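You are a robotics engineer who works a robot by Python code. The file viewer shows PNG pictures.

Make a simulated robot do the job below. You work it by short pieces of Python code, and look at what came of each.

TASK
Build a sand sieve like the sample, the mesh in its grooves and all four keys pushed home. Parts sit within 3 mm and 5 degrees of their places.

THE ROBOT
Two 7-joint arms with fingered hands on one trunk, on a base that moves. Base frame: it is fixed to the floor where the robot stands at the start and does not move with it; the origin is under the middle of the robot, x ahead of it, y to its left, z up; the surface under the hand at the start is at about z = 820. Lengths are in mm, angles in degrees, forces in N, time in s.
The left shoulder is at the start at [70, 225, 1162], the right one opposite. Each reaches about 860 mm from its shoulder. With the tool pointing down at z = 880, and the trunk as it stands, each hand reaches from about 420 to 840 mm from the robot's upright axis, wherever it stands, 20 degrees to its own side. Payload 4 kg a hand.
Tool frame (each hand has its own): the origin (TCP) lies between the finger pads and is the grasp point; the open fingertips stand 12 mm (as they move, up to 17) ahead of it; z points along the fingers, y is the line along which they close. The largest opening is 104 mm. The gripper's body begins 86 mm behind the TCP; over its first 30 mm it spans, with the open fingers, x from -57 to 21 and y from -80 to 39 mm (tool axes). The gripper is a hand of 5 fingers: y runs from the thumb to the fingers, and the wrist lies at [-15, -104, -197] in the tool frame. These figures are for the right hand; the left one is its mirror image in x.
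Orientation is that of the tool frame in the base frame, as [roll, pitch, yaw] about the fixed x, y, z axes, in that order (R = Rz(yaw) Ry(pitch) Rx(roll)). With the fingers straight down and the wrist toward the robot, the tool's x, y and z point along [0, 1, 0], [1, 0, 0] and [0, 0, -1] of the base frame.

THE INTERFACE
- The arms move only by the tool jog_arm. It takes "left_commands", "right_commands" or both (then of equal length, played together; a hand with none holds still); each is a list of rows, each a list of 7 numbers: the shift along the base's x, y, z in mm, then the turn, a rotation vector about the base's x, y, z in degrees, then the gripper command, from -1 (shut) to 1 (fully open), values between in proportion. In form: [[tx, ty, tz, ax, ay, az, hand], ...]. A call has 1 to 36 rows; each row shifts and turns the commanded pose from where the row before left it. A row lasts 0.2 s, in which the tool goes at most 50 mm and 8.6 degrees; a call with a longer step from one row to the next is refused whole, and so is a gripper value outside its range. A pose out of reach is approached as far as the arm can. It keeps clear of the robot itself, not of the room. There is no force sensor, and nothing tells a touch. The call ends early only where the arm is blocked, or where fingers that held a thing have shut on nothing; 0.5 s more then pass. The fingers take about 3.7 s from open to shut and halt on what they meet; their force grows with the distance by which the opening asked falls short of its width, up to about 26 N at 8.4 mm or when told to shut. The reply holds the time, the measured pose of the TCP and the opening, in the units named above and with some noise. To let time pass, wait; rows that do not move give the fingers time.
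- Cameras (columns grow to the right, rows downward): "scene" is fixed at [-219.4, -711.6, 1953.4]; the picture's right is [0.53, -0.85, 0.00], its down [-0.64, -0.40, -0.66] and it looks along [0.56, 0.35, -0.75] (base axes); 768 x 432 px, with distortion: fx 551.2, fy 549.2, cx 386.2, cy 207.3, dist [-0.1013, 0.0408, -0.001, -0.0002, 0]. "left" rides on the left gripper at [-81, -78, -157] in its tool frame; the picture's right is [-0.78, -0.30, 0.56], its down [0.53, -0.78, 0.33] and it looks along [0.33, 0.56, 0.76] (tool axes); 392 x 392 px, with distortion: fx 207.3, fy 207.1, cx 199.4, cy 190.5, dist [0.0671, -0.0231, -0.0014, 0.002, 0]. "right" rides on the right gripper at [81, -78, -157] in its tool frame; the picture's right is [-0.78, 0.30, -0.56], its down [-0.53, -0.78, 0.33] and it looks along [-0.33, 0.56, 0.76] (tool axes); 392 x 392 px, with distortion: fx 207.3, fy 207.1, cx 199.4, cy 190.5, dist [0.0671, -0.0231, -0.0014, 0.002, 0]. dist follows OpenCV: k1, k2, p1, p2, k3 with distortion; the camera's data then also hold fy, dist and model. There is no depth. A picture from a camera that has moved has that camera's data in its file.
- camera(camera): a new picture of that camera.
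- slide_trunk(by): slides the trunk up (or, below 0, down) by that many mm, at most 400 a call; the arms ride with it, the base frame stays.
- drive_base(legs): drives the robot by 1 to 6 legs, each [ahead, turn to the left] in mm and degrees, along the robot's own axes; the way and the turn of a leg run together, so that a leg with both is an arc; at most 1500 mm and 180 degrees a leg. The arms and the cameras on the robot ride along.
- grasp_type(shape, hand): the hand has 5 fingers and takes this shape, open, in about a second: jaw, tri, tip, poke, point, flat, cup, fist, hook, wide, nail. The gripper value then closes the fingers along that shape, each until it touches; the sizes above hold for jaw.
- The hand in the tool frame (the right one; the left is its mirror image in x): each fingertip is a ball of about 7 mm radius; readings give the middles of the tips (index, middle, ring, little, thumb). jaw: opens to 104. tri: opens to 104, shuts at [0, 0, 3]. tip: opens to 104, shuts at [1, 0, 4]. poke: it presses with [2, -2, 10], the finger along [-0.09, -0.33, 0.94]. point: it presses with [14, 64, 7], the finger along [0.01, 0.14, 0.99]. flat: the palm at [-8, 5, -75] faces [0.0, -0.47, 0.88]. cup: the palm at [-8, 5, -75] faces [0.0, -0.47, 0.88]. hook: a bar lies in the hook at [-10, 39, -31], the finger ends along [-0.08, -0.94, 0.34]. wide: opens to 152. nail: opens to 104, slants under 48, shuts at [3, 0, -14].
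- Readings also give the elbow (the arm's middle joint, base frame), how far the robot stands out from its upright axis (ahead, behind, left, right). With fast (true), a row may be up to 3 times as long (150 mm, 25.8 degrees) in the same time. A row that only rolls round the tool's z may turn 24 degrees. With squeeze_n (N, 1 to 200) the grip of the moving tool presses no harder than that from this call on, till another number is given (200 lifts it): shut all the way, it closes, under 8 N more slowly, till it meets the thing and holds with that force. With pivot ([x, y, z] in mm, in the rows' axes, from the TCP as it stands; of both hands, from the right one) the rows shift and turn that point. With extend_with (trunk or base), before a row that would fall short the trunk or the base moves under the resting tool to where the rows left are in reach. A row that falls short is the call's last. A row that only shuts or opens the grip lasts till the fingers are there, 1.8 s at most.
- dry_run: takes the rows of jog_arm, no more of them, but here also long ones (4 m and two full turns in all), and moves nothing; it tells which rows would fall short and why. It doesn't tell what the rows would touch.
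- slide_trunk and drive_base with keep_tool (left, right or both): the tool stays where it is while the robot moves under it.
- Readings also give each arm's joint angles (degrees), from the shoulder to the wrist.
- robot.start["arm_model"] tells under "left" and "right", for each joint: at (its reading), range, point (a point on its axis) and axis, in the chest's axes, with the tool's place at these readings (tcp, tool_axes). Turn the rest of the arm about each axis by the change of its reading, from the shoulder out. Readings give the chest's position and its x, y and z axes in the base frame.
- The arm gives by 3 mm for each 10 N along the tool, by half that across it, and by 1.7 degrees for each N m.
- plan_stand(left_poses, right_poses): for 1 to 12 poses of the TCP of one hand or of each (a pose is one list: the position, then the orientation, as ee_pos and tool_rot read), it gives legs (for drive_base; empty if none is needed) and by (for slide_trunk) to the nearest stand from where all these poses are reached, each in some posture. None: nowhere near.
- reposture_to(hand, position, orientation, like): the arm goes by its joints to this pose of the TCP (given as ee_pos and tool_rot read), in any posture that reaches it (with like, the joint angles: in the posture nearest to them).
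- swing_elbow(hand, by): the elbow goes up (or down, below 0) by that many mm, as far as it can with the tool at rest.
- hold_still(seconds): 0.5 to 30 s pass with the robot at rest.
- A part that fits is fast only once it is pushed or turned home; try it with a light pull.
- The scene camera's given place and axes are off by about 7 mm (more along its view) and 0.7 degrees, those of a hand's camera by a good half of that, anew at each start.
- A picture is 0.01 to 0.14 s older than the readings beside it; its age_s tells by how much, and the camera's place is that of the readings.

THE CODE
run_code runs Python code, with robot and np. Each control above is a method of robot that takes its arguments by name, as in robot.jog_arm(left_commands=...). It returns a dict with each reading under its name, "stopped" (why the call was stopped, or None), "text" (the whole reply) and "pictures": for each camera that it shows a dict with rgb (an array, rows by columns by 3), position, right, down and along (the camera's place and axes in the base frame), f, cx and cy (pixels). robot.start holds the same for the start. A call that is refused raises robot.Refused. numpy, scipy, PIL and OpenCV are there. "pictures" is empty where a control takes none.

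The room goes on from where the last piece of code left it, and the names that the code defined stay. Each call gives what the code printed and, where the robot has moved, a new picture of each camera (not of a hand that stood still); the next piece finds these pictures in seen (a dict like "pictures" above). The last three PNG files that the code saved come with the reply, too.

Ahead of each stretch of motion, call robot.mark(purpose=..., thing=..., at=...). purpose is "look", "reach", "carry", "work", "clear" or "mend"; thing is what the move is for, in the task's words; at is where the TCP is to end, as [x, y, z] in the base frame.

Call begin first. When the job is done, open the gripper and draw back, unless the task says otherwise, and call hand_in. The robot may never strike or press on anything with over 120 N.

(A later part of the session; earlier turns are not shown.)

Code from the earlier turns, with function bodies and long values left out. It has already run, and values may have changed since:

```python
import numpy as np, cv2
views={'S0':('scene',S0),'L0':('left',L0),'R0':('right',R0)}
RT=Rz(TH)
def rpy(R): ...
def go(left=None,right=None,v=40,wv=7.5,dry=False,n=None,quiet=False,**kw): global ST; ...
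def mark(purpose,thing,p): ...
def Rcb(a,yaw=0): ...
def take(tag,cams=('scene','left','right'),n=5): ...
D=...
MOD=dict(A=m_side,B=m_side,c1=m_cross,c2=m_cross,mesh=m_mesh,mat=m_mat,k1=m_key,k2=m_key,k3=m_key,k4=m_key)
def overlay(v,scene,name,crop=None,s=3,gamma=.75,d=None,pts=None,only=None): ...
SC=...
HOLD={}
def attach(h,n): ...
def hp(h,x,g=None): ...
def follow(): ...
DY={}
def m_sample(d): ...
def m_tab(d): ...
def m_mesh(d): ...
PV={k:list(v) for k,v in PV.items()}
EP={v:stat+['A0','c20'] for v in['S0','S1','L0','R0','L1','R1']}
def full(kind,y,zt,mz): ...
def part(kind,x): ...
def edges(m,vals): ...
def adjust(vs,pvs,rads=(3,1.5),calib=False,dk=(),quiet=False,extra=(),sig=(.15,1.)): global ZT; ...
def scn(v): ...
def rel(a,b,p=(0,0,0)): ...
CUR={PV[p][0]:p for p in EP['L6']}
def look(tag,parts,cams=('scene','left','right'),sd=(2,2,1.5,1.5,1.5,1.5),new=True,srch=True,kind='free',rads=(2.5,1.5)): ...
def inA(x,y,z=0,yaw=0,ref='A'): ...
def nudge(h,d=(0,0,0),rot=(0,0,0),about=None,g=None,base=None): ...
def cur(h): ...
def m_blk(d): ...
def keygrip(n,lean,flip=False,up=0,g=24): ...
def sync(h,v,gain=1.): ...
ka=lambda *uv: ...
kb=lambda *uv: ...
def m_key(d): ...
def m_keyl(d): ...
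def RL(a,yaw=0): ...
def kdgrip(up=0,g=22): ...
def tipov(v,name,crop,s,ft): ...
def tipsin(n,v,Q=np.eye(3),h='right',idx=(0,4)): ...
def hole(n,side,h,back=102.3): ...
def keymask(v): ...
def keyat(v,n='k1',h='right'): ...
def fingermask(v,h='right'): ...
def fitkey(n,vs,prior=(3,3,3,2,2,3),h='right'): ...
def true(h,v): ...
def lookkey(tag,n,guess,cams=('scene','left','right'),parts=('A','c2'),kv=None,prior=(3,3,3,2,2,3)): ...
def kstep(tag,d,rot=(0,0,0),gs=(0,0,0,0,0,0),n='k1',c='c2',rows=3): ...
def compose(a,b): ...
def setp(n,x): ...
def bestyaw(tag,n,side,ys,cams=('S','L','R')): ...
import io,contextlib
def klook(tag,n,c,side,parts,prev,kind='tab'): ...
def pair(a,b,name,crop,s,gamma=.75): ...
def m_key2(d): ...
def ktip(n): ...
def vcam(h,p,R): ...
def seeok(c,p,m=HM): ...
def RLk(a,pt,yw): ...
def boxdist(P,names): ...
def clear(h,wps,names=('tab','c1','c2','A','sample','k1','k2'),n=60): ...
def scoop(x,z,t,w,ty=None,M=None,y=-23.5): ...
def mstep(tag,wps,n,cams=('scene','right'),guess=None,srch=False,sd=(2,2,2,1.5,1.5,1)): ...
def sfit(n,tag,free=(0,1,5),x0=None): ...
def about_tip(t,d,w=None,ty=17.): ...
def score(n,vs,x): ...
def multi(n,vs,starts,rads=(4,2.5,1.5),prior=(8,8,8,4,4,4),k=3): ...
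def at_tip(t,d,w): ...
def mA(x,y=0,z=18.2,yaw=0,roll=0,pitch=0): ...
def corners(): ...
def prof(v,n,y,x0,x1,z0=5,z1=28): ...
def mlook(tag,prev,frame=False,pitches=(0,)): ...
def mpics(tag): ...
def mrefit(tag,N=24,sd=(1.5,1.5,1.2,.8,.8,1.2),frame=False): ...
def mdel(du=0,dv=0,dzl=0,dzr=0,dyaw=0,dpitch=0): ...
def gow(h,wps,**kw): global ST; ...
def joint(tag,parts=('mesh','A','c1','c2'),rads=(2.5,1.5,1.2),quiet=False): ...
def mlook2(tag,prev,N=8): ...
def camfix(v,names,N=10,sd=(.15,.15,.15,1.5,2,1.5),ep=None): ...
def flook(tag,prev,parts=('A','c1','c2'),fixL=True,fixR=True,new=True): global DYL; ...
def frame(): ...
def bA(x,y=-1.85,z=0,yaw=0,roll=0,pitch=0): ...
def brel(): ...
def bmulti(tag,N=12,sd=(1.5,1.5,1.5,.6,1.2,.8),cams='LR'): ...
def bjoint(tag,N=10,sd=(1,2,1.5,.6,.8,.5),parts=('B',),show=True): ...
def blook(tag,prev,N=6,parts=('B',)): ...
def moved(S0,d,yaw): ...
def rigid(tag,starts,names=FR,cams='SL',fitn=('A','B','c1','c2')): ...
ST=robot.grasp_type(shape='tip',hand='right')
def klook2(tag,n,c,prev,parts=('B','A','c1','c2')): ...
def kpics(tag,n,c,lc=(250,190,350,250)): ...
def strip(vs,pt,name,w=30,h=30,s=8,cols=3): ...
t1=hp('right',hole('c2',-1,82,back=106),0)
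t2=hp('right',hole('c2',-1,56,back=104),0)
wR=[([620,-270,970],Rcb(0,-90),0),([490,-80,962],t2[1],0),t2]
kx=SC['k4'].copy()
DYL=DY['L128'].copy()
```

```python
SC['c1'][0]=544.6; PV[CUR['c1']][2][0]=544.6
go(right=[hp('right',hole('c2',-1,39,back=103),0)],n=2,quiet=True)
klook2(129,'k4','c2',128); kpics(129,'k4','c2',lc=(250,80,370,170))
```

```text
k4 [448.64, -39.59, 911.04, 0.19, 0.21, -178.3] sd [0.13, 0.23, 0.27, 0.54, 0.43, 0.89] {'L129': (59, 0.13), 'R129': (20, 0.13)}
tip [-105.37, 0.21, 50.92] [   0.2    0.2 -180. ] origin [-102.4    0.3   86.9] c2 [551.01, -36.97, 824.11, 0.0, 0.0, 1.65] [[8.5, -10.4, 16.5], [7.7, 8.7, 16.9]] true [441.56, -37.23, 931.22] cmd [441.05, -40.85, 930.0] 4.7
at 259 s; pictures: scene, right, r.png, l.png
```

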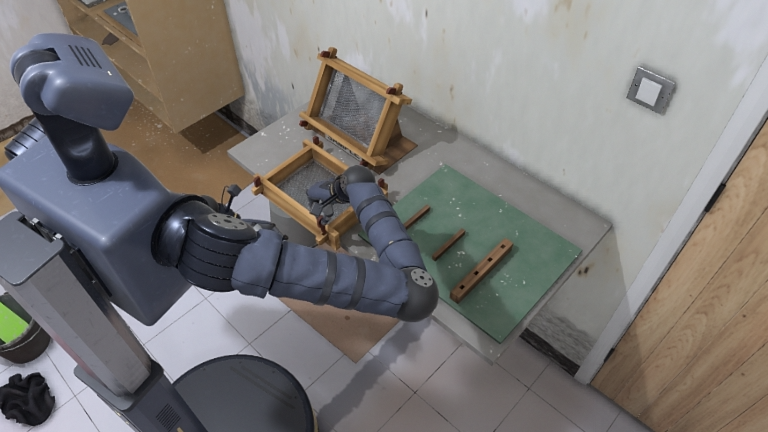

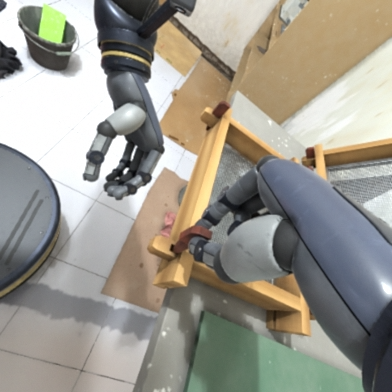

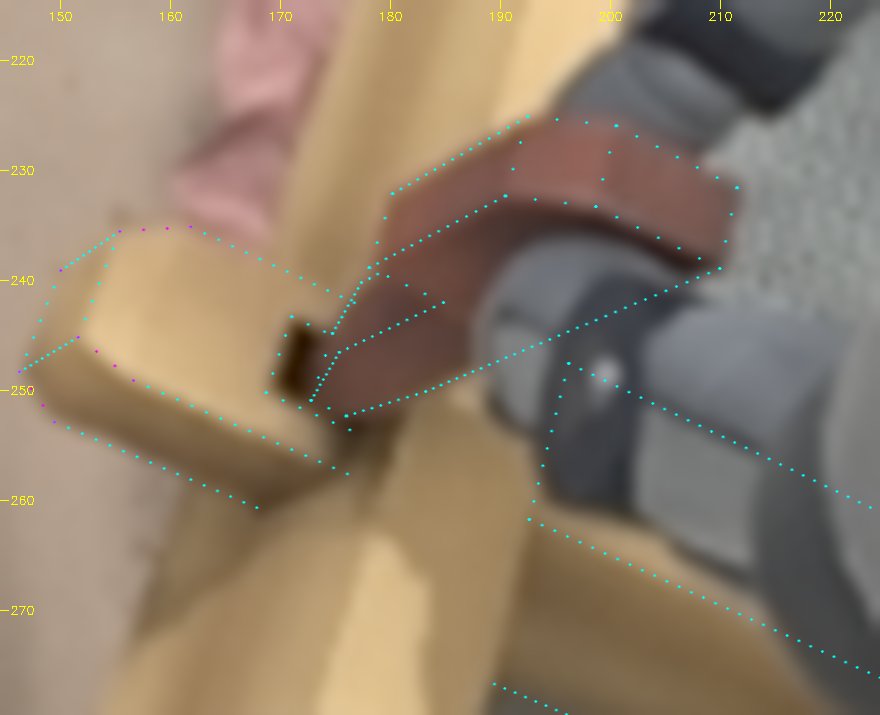

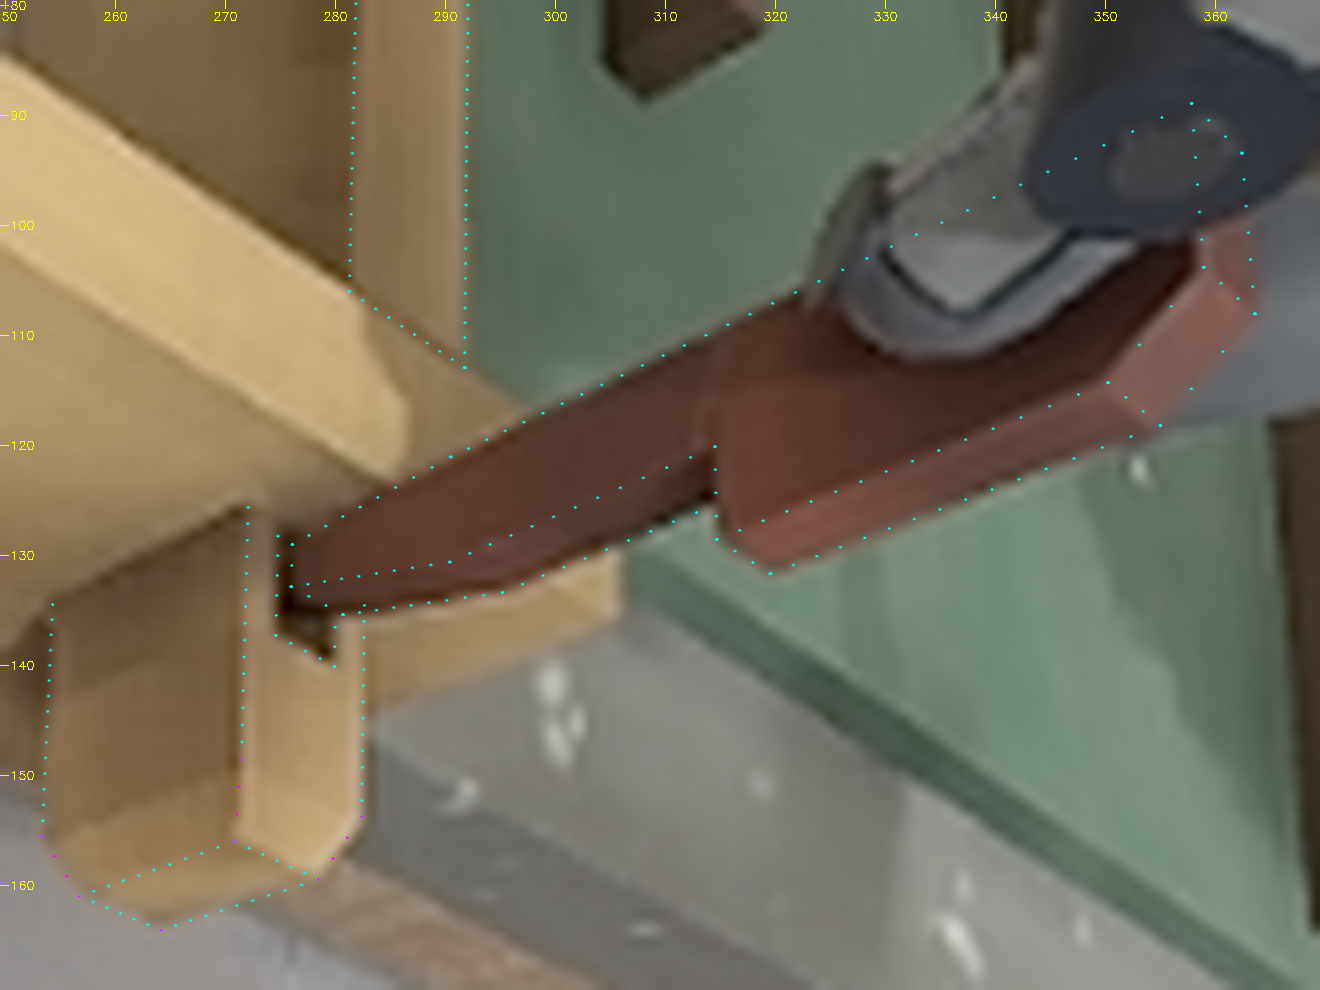

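```python
mark('work','key 4 into the near-right hole',cur('right')[0]+[0,-0.3,-38])
go(right=[nudge('right',(-0.2,-0.3,-2.7),g=0)],n=1,quiet=True)
klook2(130,'k4','c2',129); kpics(130,'k4','c2',lc=(250,80,370,170))
```

```text
k4 [447.92, -39.13, 909.38, 0.02, 0.06, -178.15] sd [0.13, 0.23, 0.31, 0.56, 0.42, 0.92] {'L130': (57, 0.11), 'R130': (21, 0.15)}
tip [-106.05, 0.82, 49.26] [   0.     0.1 -179.8] origin [-103.     0.8   85.3] c2 [550.89, -37.0, 824.11, 0.0, 0.0, 1.65] [[8.4, -10.5, 16.0], [7.7, 8.6, 16.4]] true [440.96, -36.74, 929.08] cmd [440.85, -41.15, 927.3] 4.7
at 260 s; pictures: scene, r.png, l.png
```

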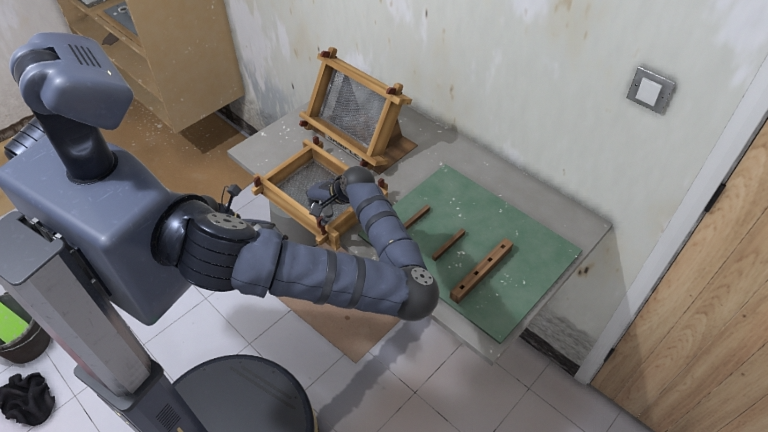

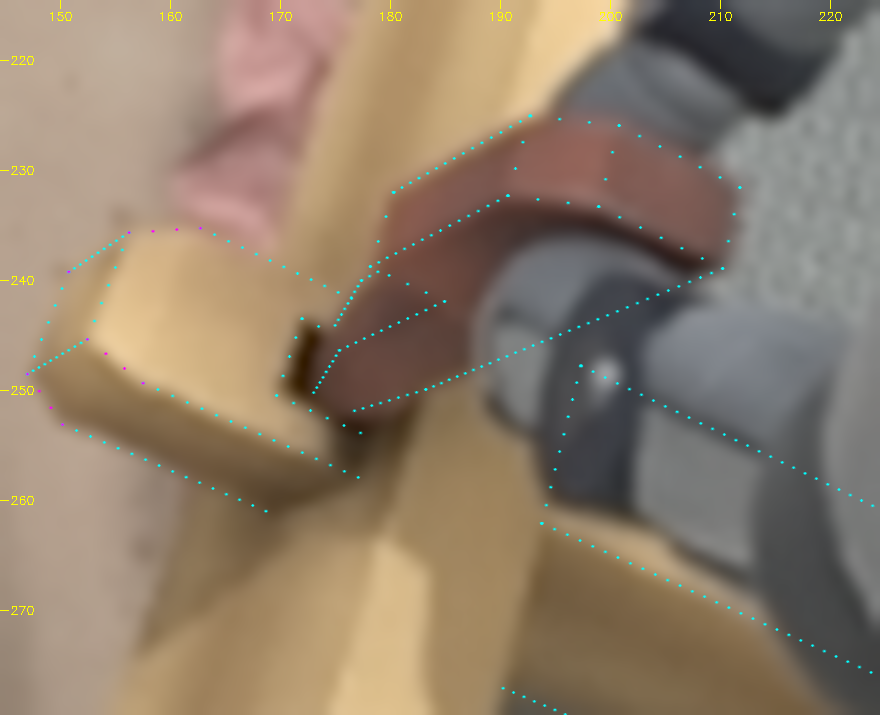

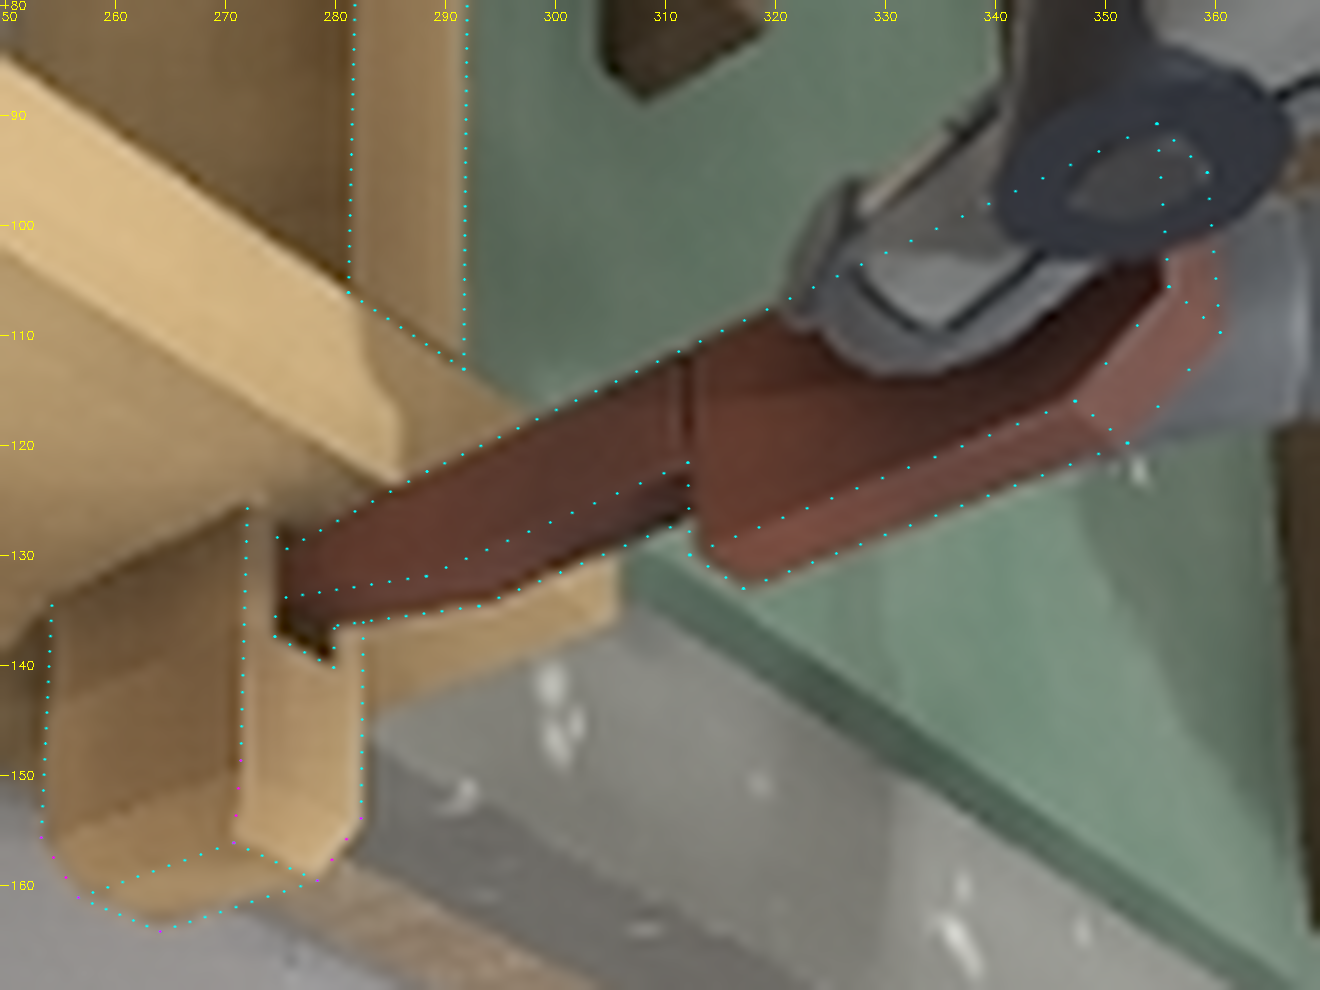

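```python
go(right=[nudge('right',(0.1,-0.5,-2),g=0)],n=1,quiet=True)
klook2(131,'k4','c2',130); kpics(131,'k4','c2',lc=(250,80,370,170))
```

```text
k4 [447.36, -39.39, 906.18, 0.51, 0.28, -177.98] sd [0.12, 0.24, 0.35, 0.54, 0.44, 0.91] {'L131': (54, 0.13), 'R131': (20, 0.12)}
tip [-106.58, 0.25, 46.06] [   0.5    0.3 -179.7] origin [-103.7    0.6   82.1] c2 [550.99, -36.94, 824.11, 0.0, 0.0, 1.68] [[8.4, -10.5, 16.1], [7.6, 8.6, 16.4]] true [440.37, -36.85, 925.93] cmd [440.95, -41.65, 925.3] 4.7
at 261 s; pictures: scene, r.png, l.png
```

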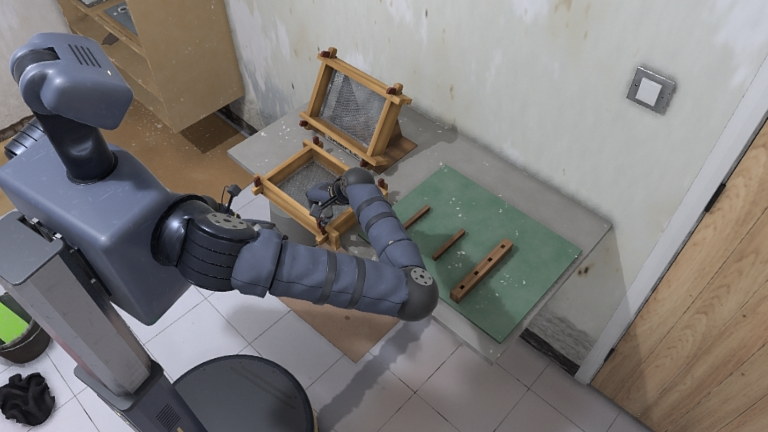

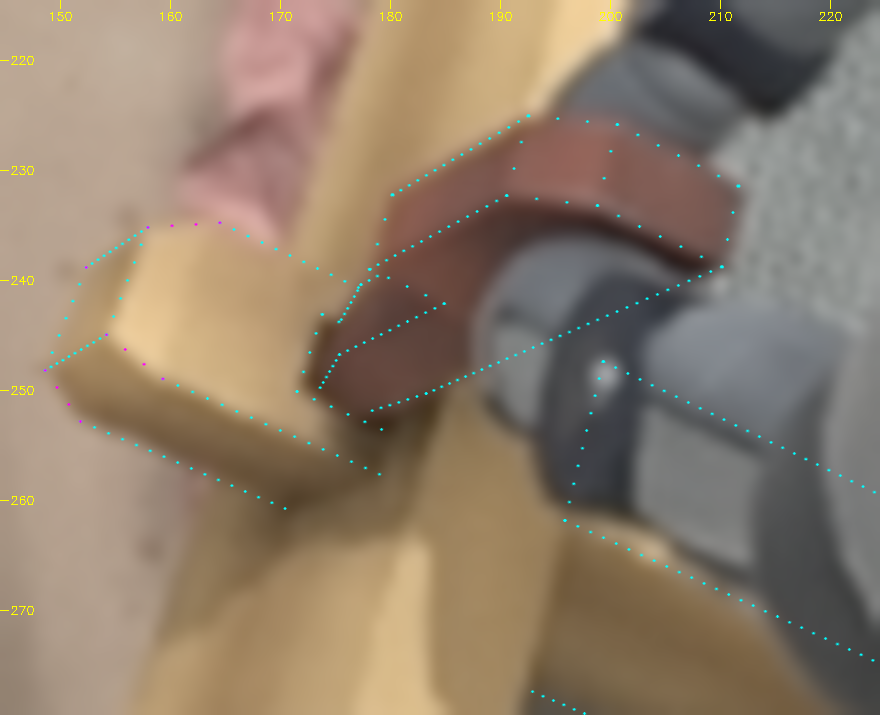

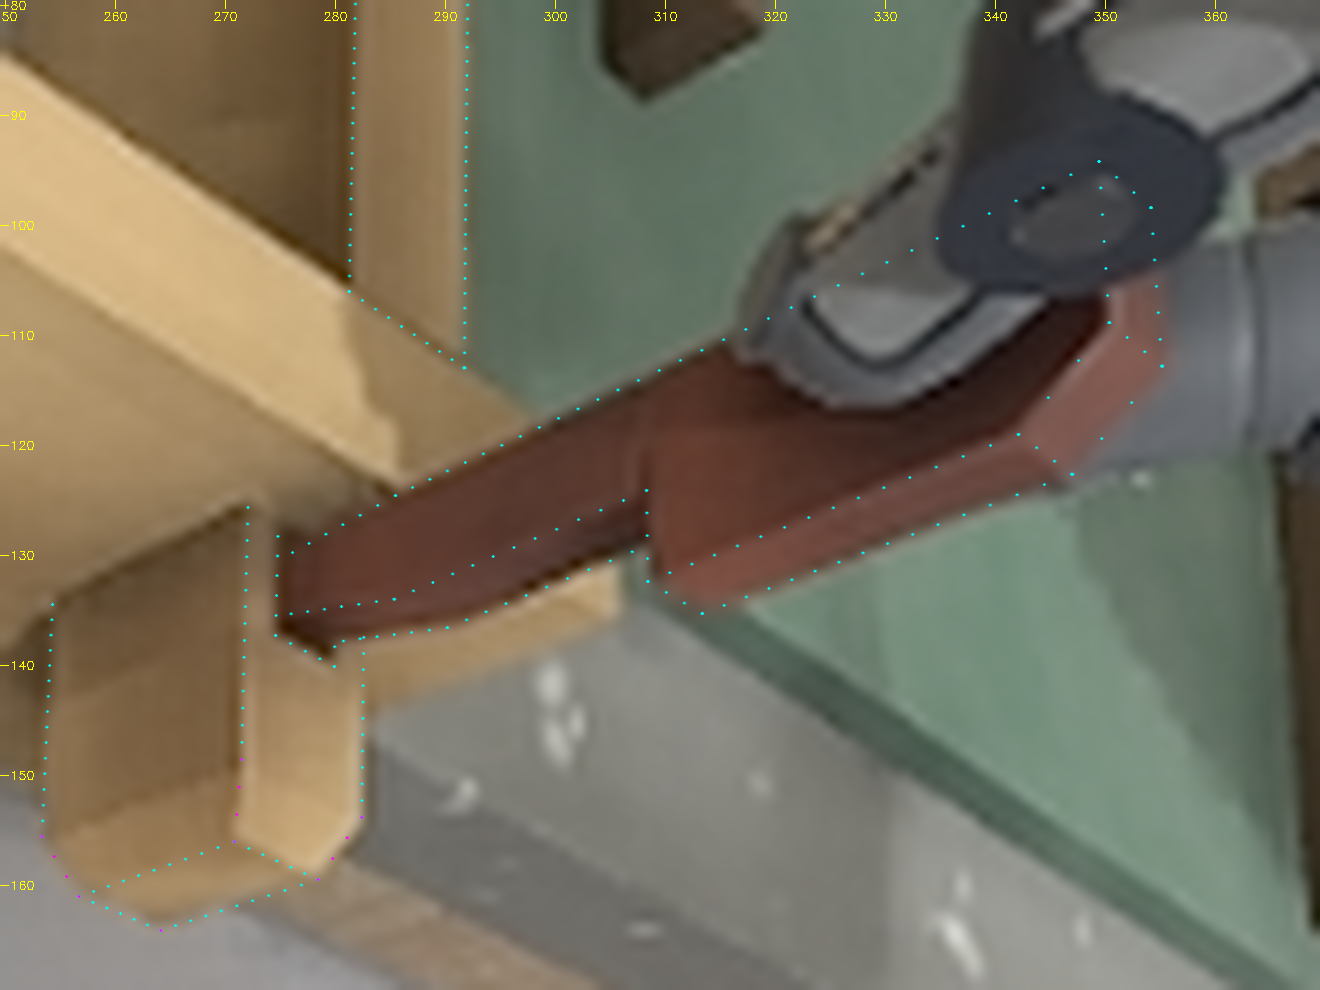

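```python
go(right=[nudge('right',(1.4,-0.3,-4),g=0),nudge('right',(1.6,-0.5,-18),g=0)],v=5,quiet=True)
klook2(132,'k4','c2',131); kpics(132,'k4','c2',lc=(230,80,350,170))
```

```text
k4 [448.39, -39.98, 888.51, -1.75, 1.08, -178.12] sd [0.23, 0.44, 0.48, 0.86, 0.88, 1.2] {'L132': (31, 0.18), 'R132': (16, 0.09)}
tip [-105.06, 1.19, 28.36] [  -1.8    1.1 -179.8] origin [-102.6    0.1   64.4] c2 [550.98, -37.07, 824.11, 0.0, 0.0, 1.68] [[8.4, -10.6, 14.7], [7.7, 8.5, 15.7]] true [441.17, -37.96, 907.12] cmd [442.55, -42.15, 907.3] 4.7
at 262 s; pictures: scene, right, r.png, l.png
```

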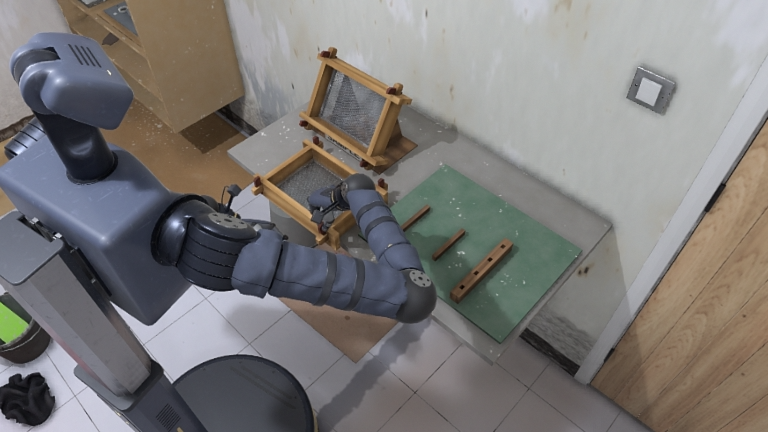

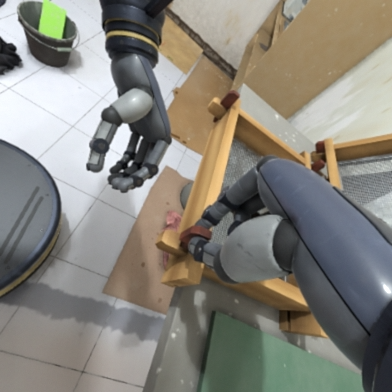

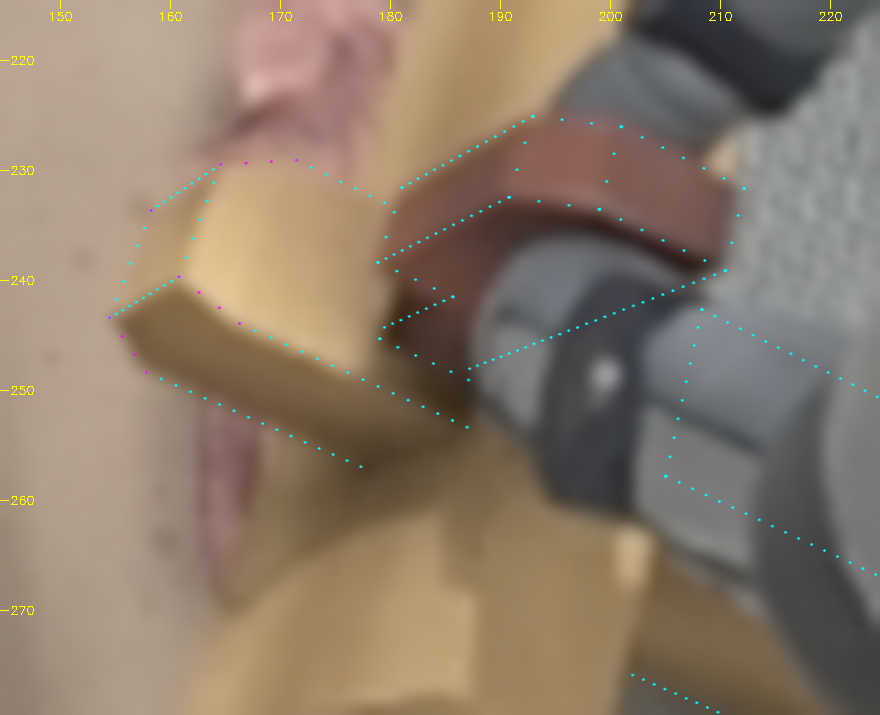

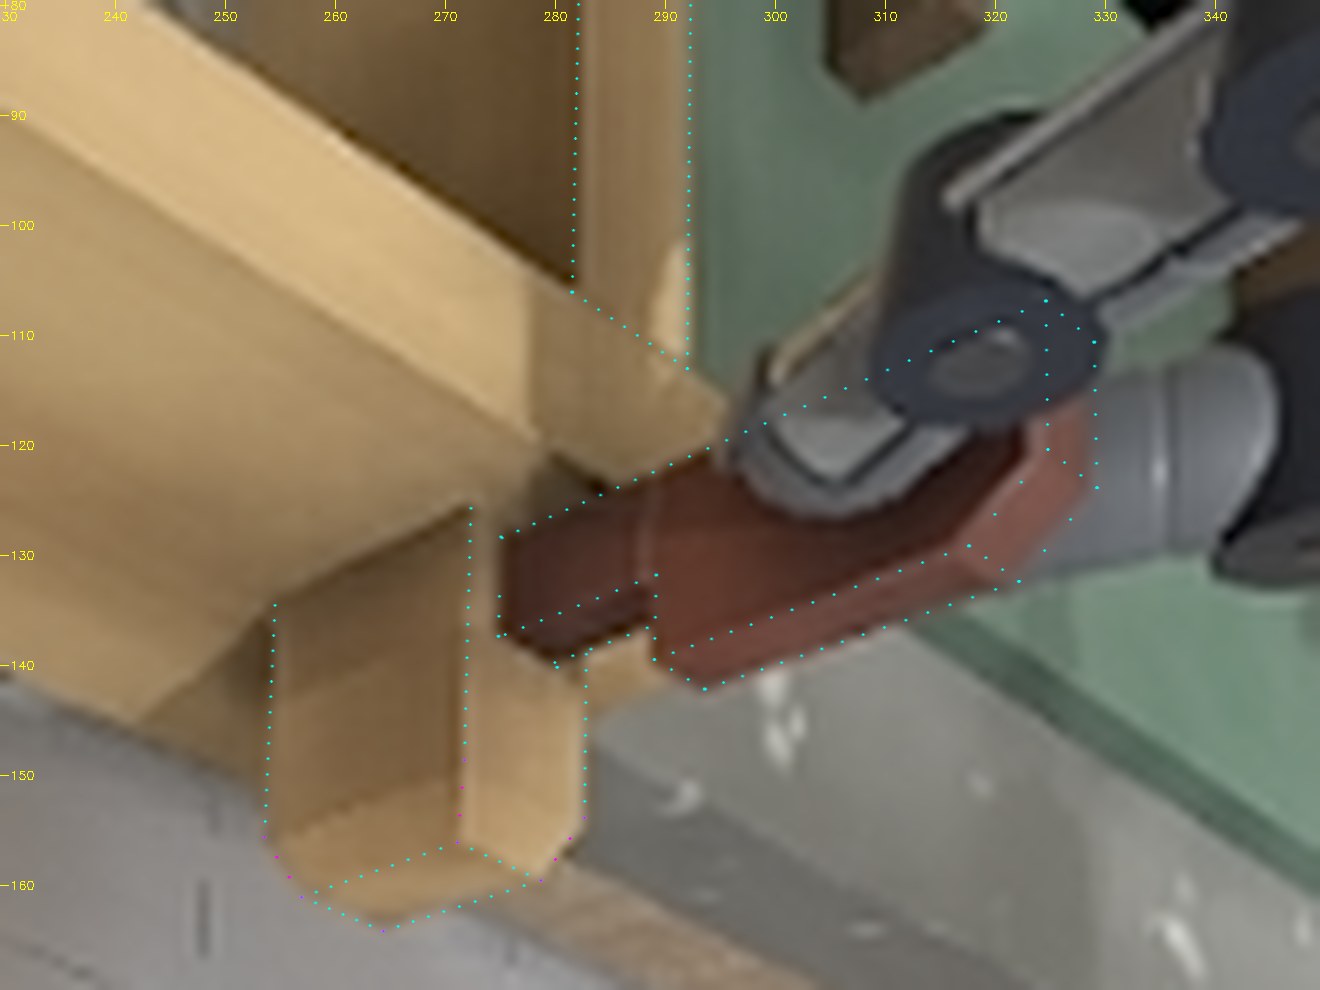

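```python
go(right=[nudge('right',(0.4,0,-17.5),g=0)],v=5,quiet=True,squeeze_n=10)
klook2(133,'k4','c2',132); kpics(133,'k4','c2',lc=(230,80,350,170))
```

```text
k4 [448.73, -39.33, 873.59, -1.32, 0.74, -175.11] sd [0.27, 0.51, 0.36, 0.89, 0.89, 1.42] {'L133': (16, 0.22), 'R133': (14, 0.13)}
tip [-104.7, 1.62, 13.46] [  -1.3    0.7 -176.8] origin [-102.     0.9   49.5] c2 [550.73, -37.17, 824.11, 0.0, 0.0, 1.74] [[8.0, -10.6, 15.3], [8.0, 8.3, 16.2]] true [441.71, -37.44, 892.82] cmd [442.95, -42.15, 889.8] 4.2
at 263 s; pictures: scene, right, r.png, l.png
```

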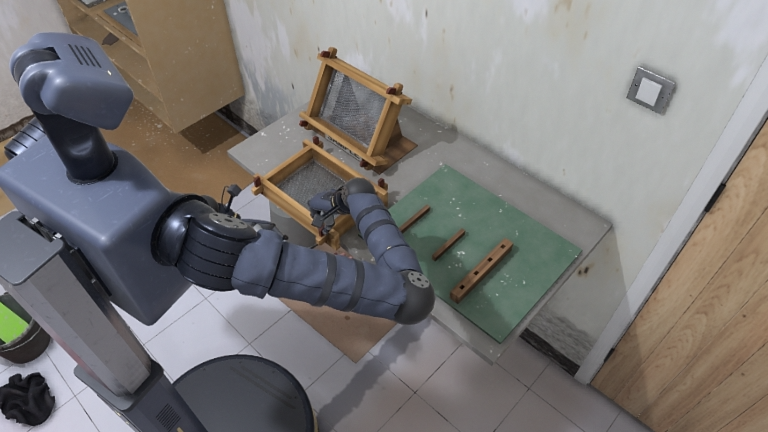

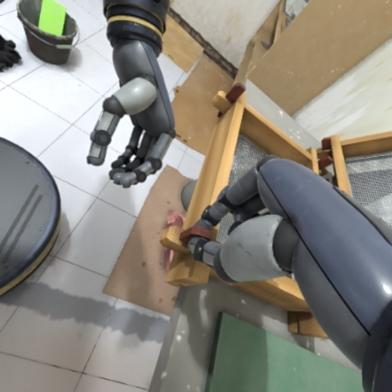

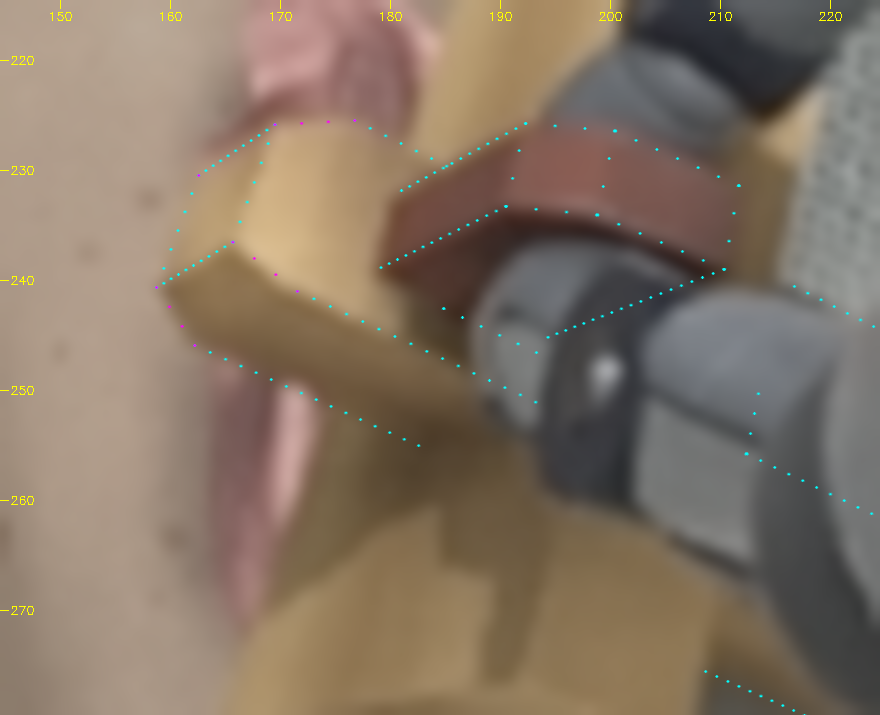

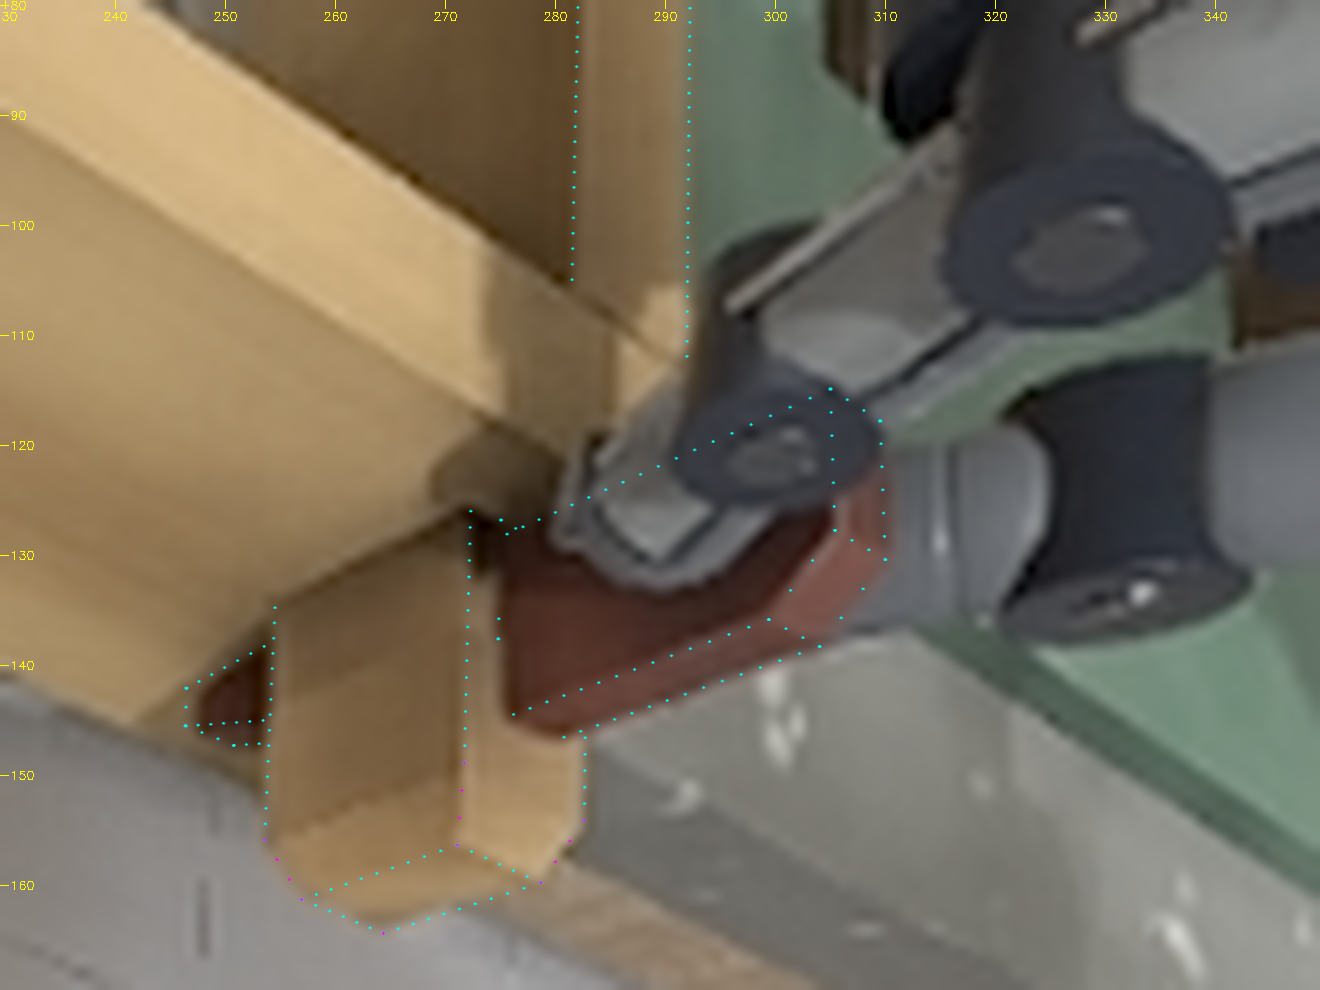

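```python
SC['B']=PV['B_132'][2].copy()
print(SC['k1'],SC['sample'])
pr=cur('right')[0]
for lean in (0,15,30):
    g=keygrip('k1',lean,False,up=30); print(lean,g[0])
    wR=[(pr+[0,0,32],None,24),(g[0]+[0,-3,0],g[1],24),(g[0]+[0,-3,-30],g[1],20)]
    clear('right',wR,('B','c2','A','sample','tab'))
    r=go(right=wR,dry=True)
print(rpy(RT.T@views['R44'][1]['cmd']['right'][1]),rpy(RT.T@Rcb(15,0)))
```

```text
[652.7 -34.1 873.8   0.    0.    1.7] [797.  185.7 946.2   0.1 -59.8   0.1]
0 [661.7 -33.8 924.8]
right {'B': (2, 0, 1), 'c2': (7, 0, 2), 'A': (2, 59, 0), 'sample': (33, 59, 3), 'tab': (61, 59, 0)}
8 every row is in reach
right fingertips at the last pose, as now bent (base frame): [[641.0, -164.0, 891.0], [649.0, -175.0, 953.0], [665.0, -180.0, 960.0], [677.0, -185.0, 965.0], [639.0, -181.0, 892.0]]
15 [660.6 -33.8 924.9]
right {'B': (2, 0, 1), 'c2': (7, 0, 2), 'A': (1, 59, 0), 'sample': (36, 59, 3), 'tab': (59, 59, 0)}
7 every row is in reach
right fingertips at the last pose, as now bent (base frame): [[641.0, -164.0, 891.0], [633.0, -172.0, 953.0], [647.0, -177.0, 964.0], [657.0, -181.0, 972.0], [639.0, -181.0, 892.0]]
30 [659.5 -33.9 924.8]
right {'B': (2, 0, 1), 'c2': (7, 0, 2), 'A': (0, 59, 0), 'sample': (40, 59, 2), 'tab': (58, 59, 0)}
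7 every row is in reach
right fingertips at the last pose, as now bent (base frame): [[641.0, -164.0, 890.0], [617.0, -170.0, 949.0], [628.0, -174.0, 963.0], [635.0, -177.0, 974.0], [639.0, -181.0, 892.0]]
[173.6  59.9 177.7] [180.  15. 180.]
at 263 s; pictures: scene
```

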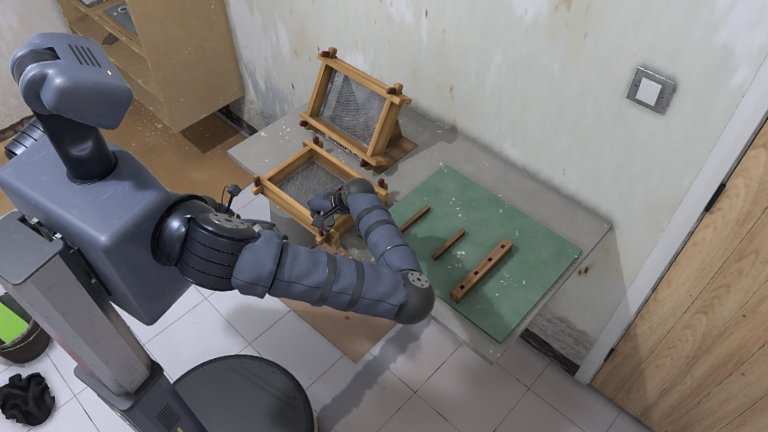

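```python
mark('clear','key 4',pr+[0,0,36])
go(right=[(None,None,24)],n=1,quiet=True); HOLD.pop('right')
g=keygrip('k1',0,False,up=30)
mark('reach','key 1, to press it home firmly',g[0]+[0,-3,-30])
r=go(right=[(pr+[0,0,36],None,24),(g[0]+[0,-3,0],g[1],24)],v=30)
take(134); DY['L134']=DYL.copy(); DY['R134']=DY['R133'].copy()
SC['k4']=hole('c2',-1,0,102); PV['k4_134']=['k4','free',SC['k4'].copy()]; CUR['k4']='k4_134'; PV[CUR['B']][2][:]=SC['B']
for v in ('R134','L134','S134'): EP[v]=list(CUR.values())
camfix('R134',['A','c2','c1','B','sample','mat','k1'],N=12)
print(tipsin('k1','R134').round(1), true('right','R134')[0],cur('right')[0],ST['right_width'])
overlay('R134',SC,'r.png',crop=(135,190,245,290),s=9,only=['k1','A','c2']); overlay('L134',SC,'l.png',crop=(230,90,330,170),s=10,only=['k4','B','c2'])
```

```text
left T [343.4  14.8 828.3] err [ 1.4 -0.2  0.3] rot [0.1 0.2 0.2] w 25.4 q [12, 34, -62, 108, -147, 30, -86]
right T [664.2 -33.6 925.1] err [2.5 3.2 0.3] rot [ 0.1  0.8 -0.4] w 24.1 q [65, 29, -66, 53, 100, -69, -66]
t 266.6 chest [0.7, 0.7, 1270.8] stopped None
[(407, [0.23, 0.18, 0.02, -0.76, 1.51, -0.37]), (407, [0.23, 0.18, 0.02, -0.76, 1.51, -0.37])] 407
[[ 11.2  20.5  47.9]
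 [ 10.7 -18.   48.3]] [663.2 -31.7 925.3] [661.7 -36.8 924.8] 24.1
at 267 s; pictures: scene, right, r.png, l.png
```

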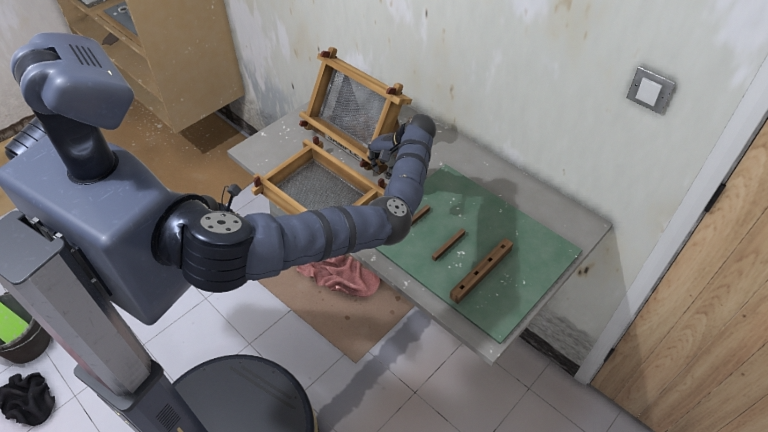

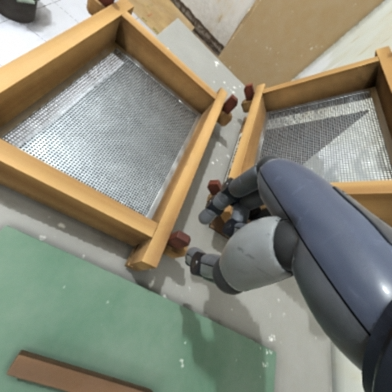

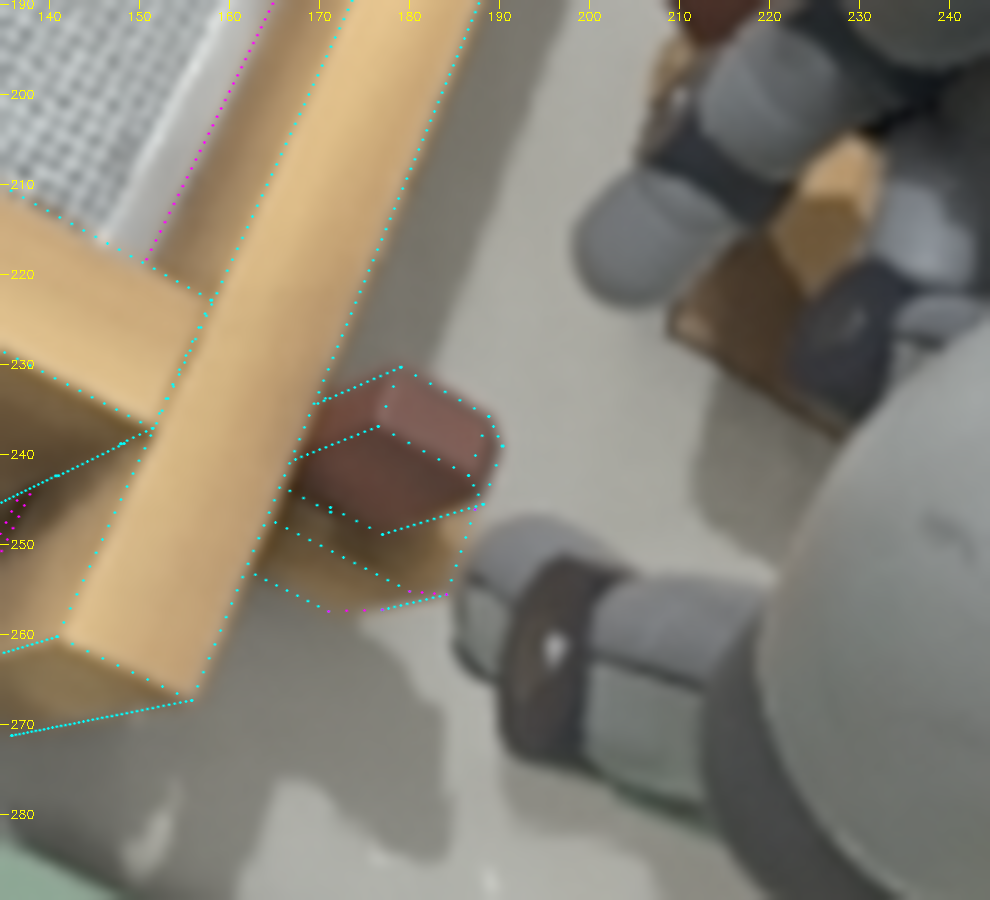

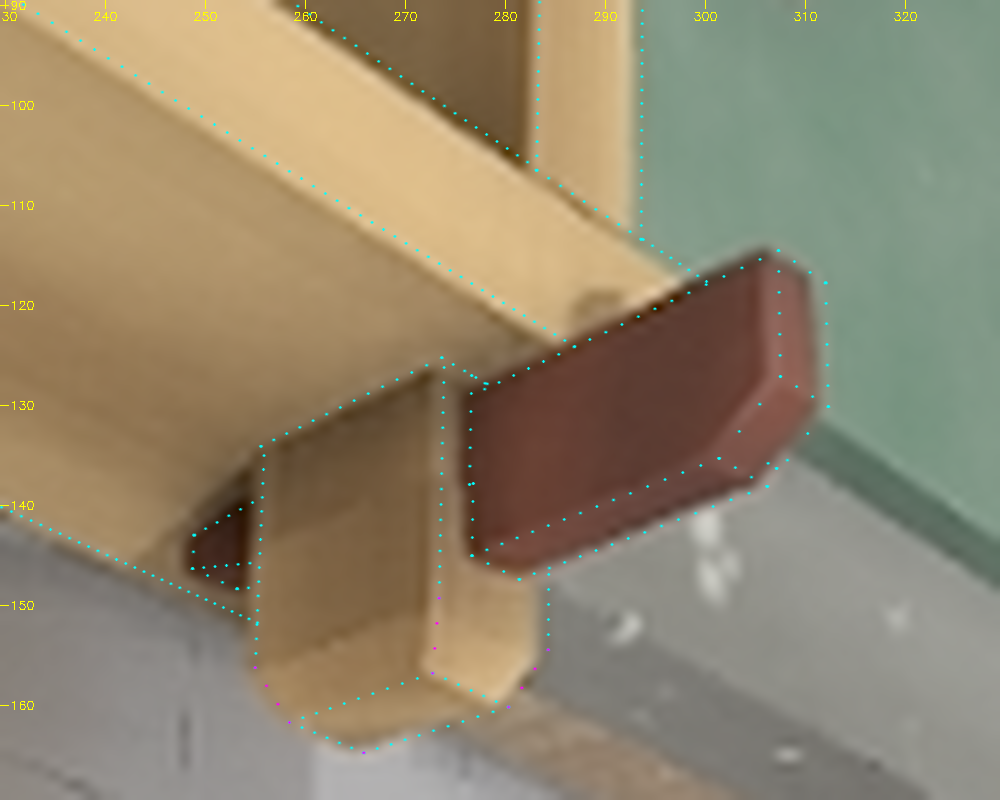

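```python
go(right=[nudge('right',(-0.8,-1.7,-31),g=18)],v=11,quiet=True)
go(right=[(None,None,0)],n=1,quiet=True,squeeze_n=8)
def k1look(t):
    take(t); v='R%d'%t; DY[v]=DY['R%d'%(t-1)].copy(); DY['L%d'%t]=DYL.copy()
    for c in 'RLS': EP[c+str(t)]=list(CUR.values())
    camfix(v,['A','c2','c1','B','sample','mat'],N=4)
    with contextlib.redirect_stdout(io.StringIO()): fitkey('k1',[v],prior=(.3,.3,3,.7,.7,1))
    fitkey('k1',[v],prior=(.3,.3,3,.7,.7,1))
    print(rel('c2','k1')[0],tipsin('k1',v).round(1).tolist(), true('right',v)[0],cur('right')[0],ST['right_width'])
    overlay(v,SC,'r.png',crop=(145,195,235,275),s=11,only=['k1','A','c2'])
k1look(135)
```

```text
[(370, [0.18, -0.11, 0.13, -1.11, 0.94, -0.18]), (370, [0.18, -0.1, 0.14, -1.11, 0.93, -0.17])] 369
k1 [652.94, -34.35, 873.56, 0.62, 0.56, 1.88] sd [0.3, 0.3, 3.0, 0.83, 0.8, 1.0] {'R135': (5, 0.28)}
[102.2  -0.3  49.5] [[4.6, 9.2, 19.4], [5.2, -7.9, 19.6]] [659.8 -33.1 895.5] [660.9 -38.5 893.8] 10.6
at 269 s; pictures: scene, right, r.png
```

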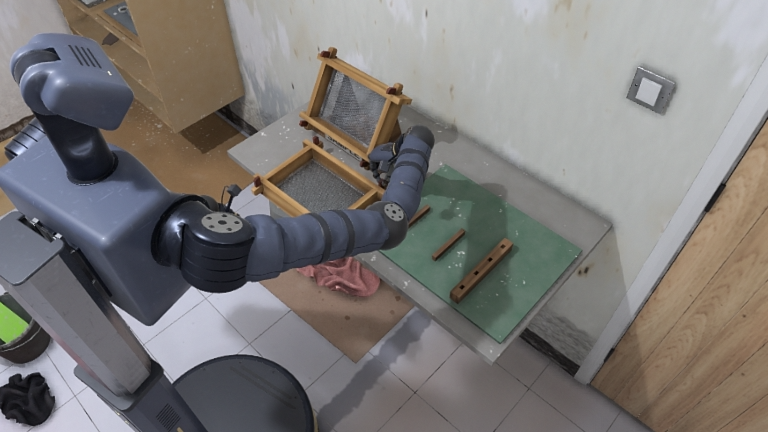

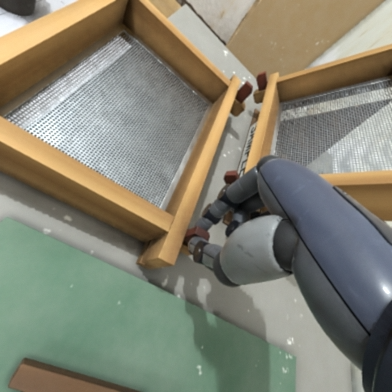

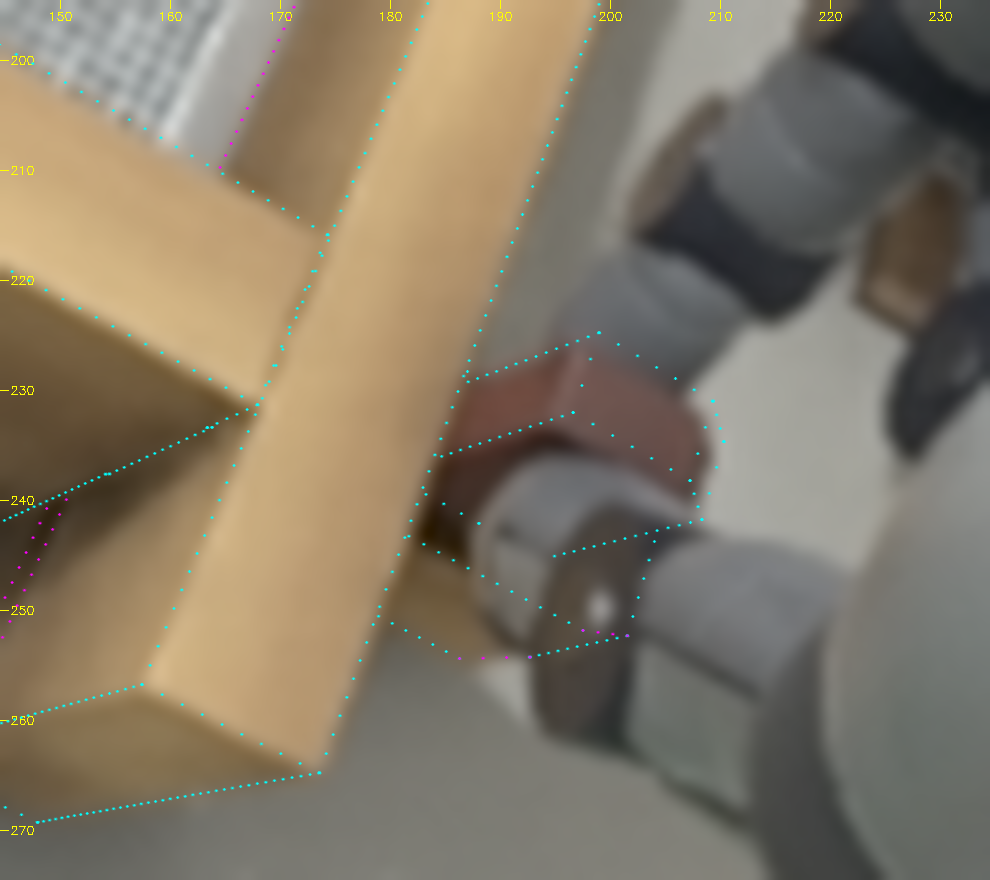

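```python
mark('work','press key 1 home firmly',cur('right')[0]+[1.5,0,-8])
go(right=[nudge('right',(1.2,0.3,0),g=0),nudge('right',(1.5,0.3,-8),g=0)],n=5,quiet=True,squeeze_n=20)
k1look(136)
```

```text
[(374, [0.01, 0.06, 0.04, -2.53, 1.53, 0.46]), (374, [0.01, 0.06, 0.04, -2.53, 1.52, 0.46])] 374
k1 [652.97, -34.38, 873.49, 0.77, 0.69, 1.94] sd [0.26, 0.26, 2.98, 0.65, 0.66, 0.99] {'R136': (6, 0.18)}
[102.3  -0.3  49.4] [[6.0, 10.0, 17.8], [6.9, -7.4, 19.9]] [660.6 -32.7 894.4] [662.4 -38.2 885.8] 7.9
at 270 s; pictures: scene, r.png
```

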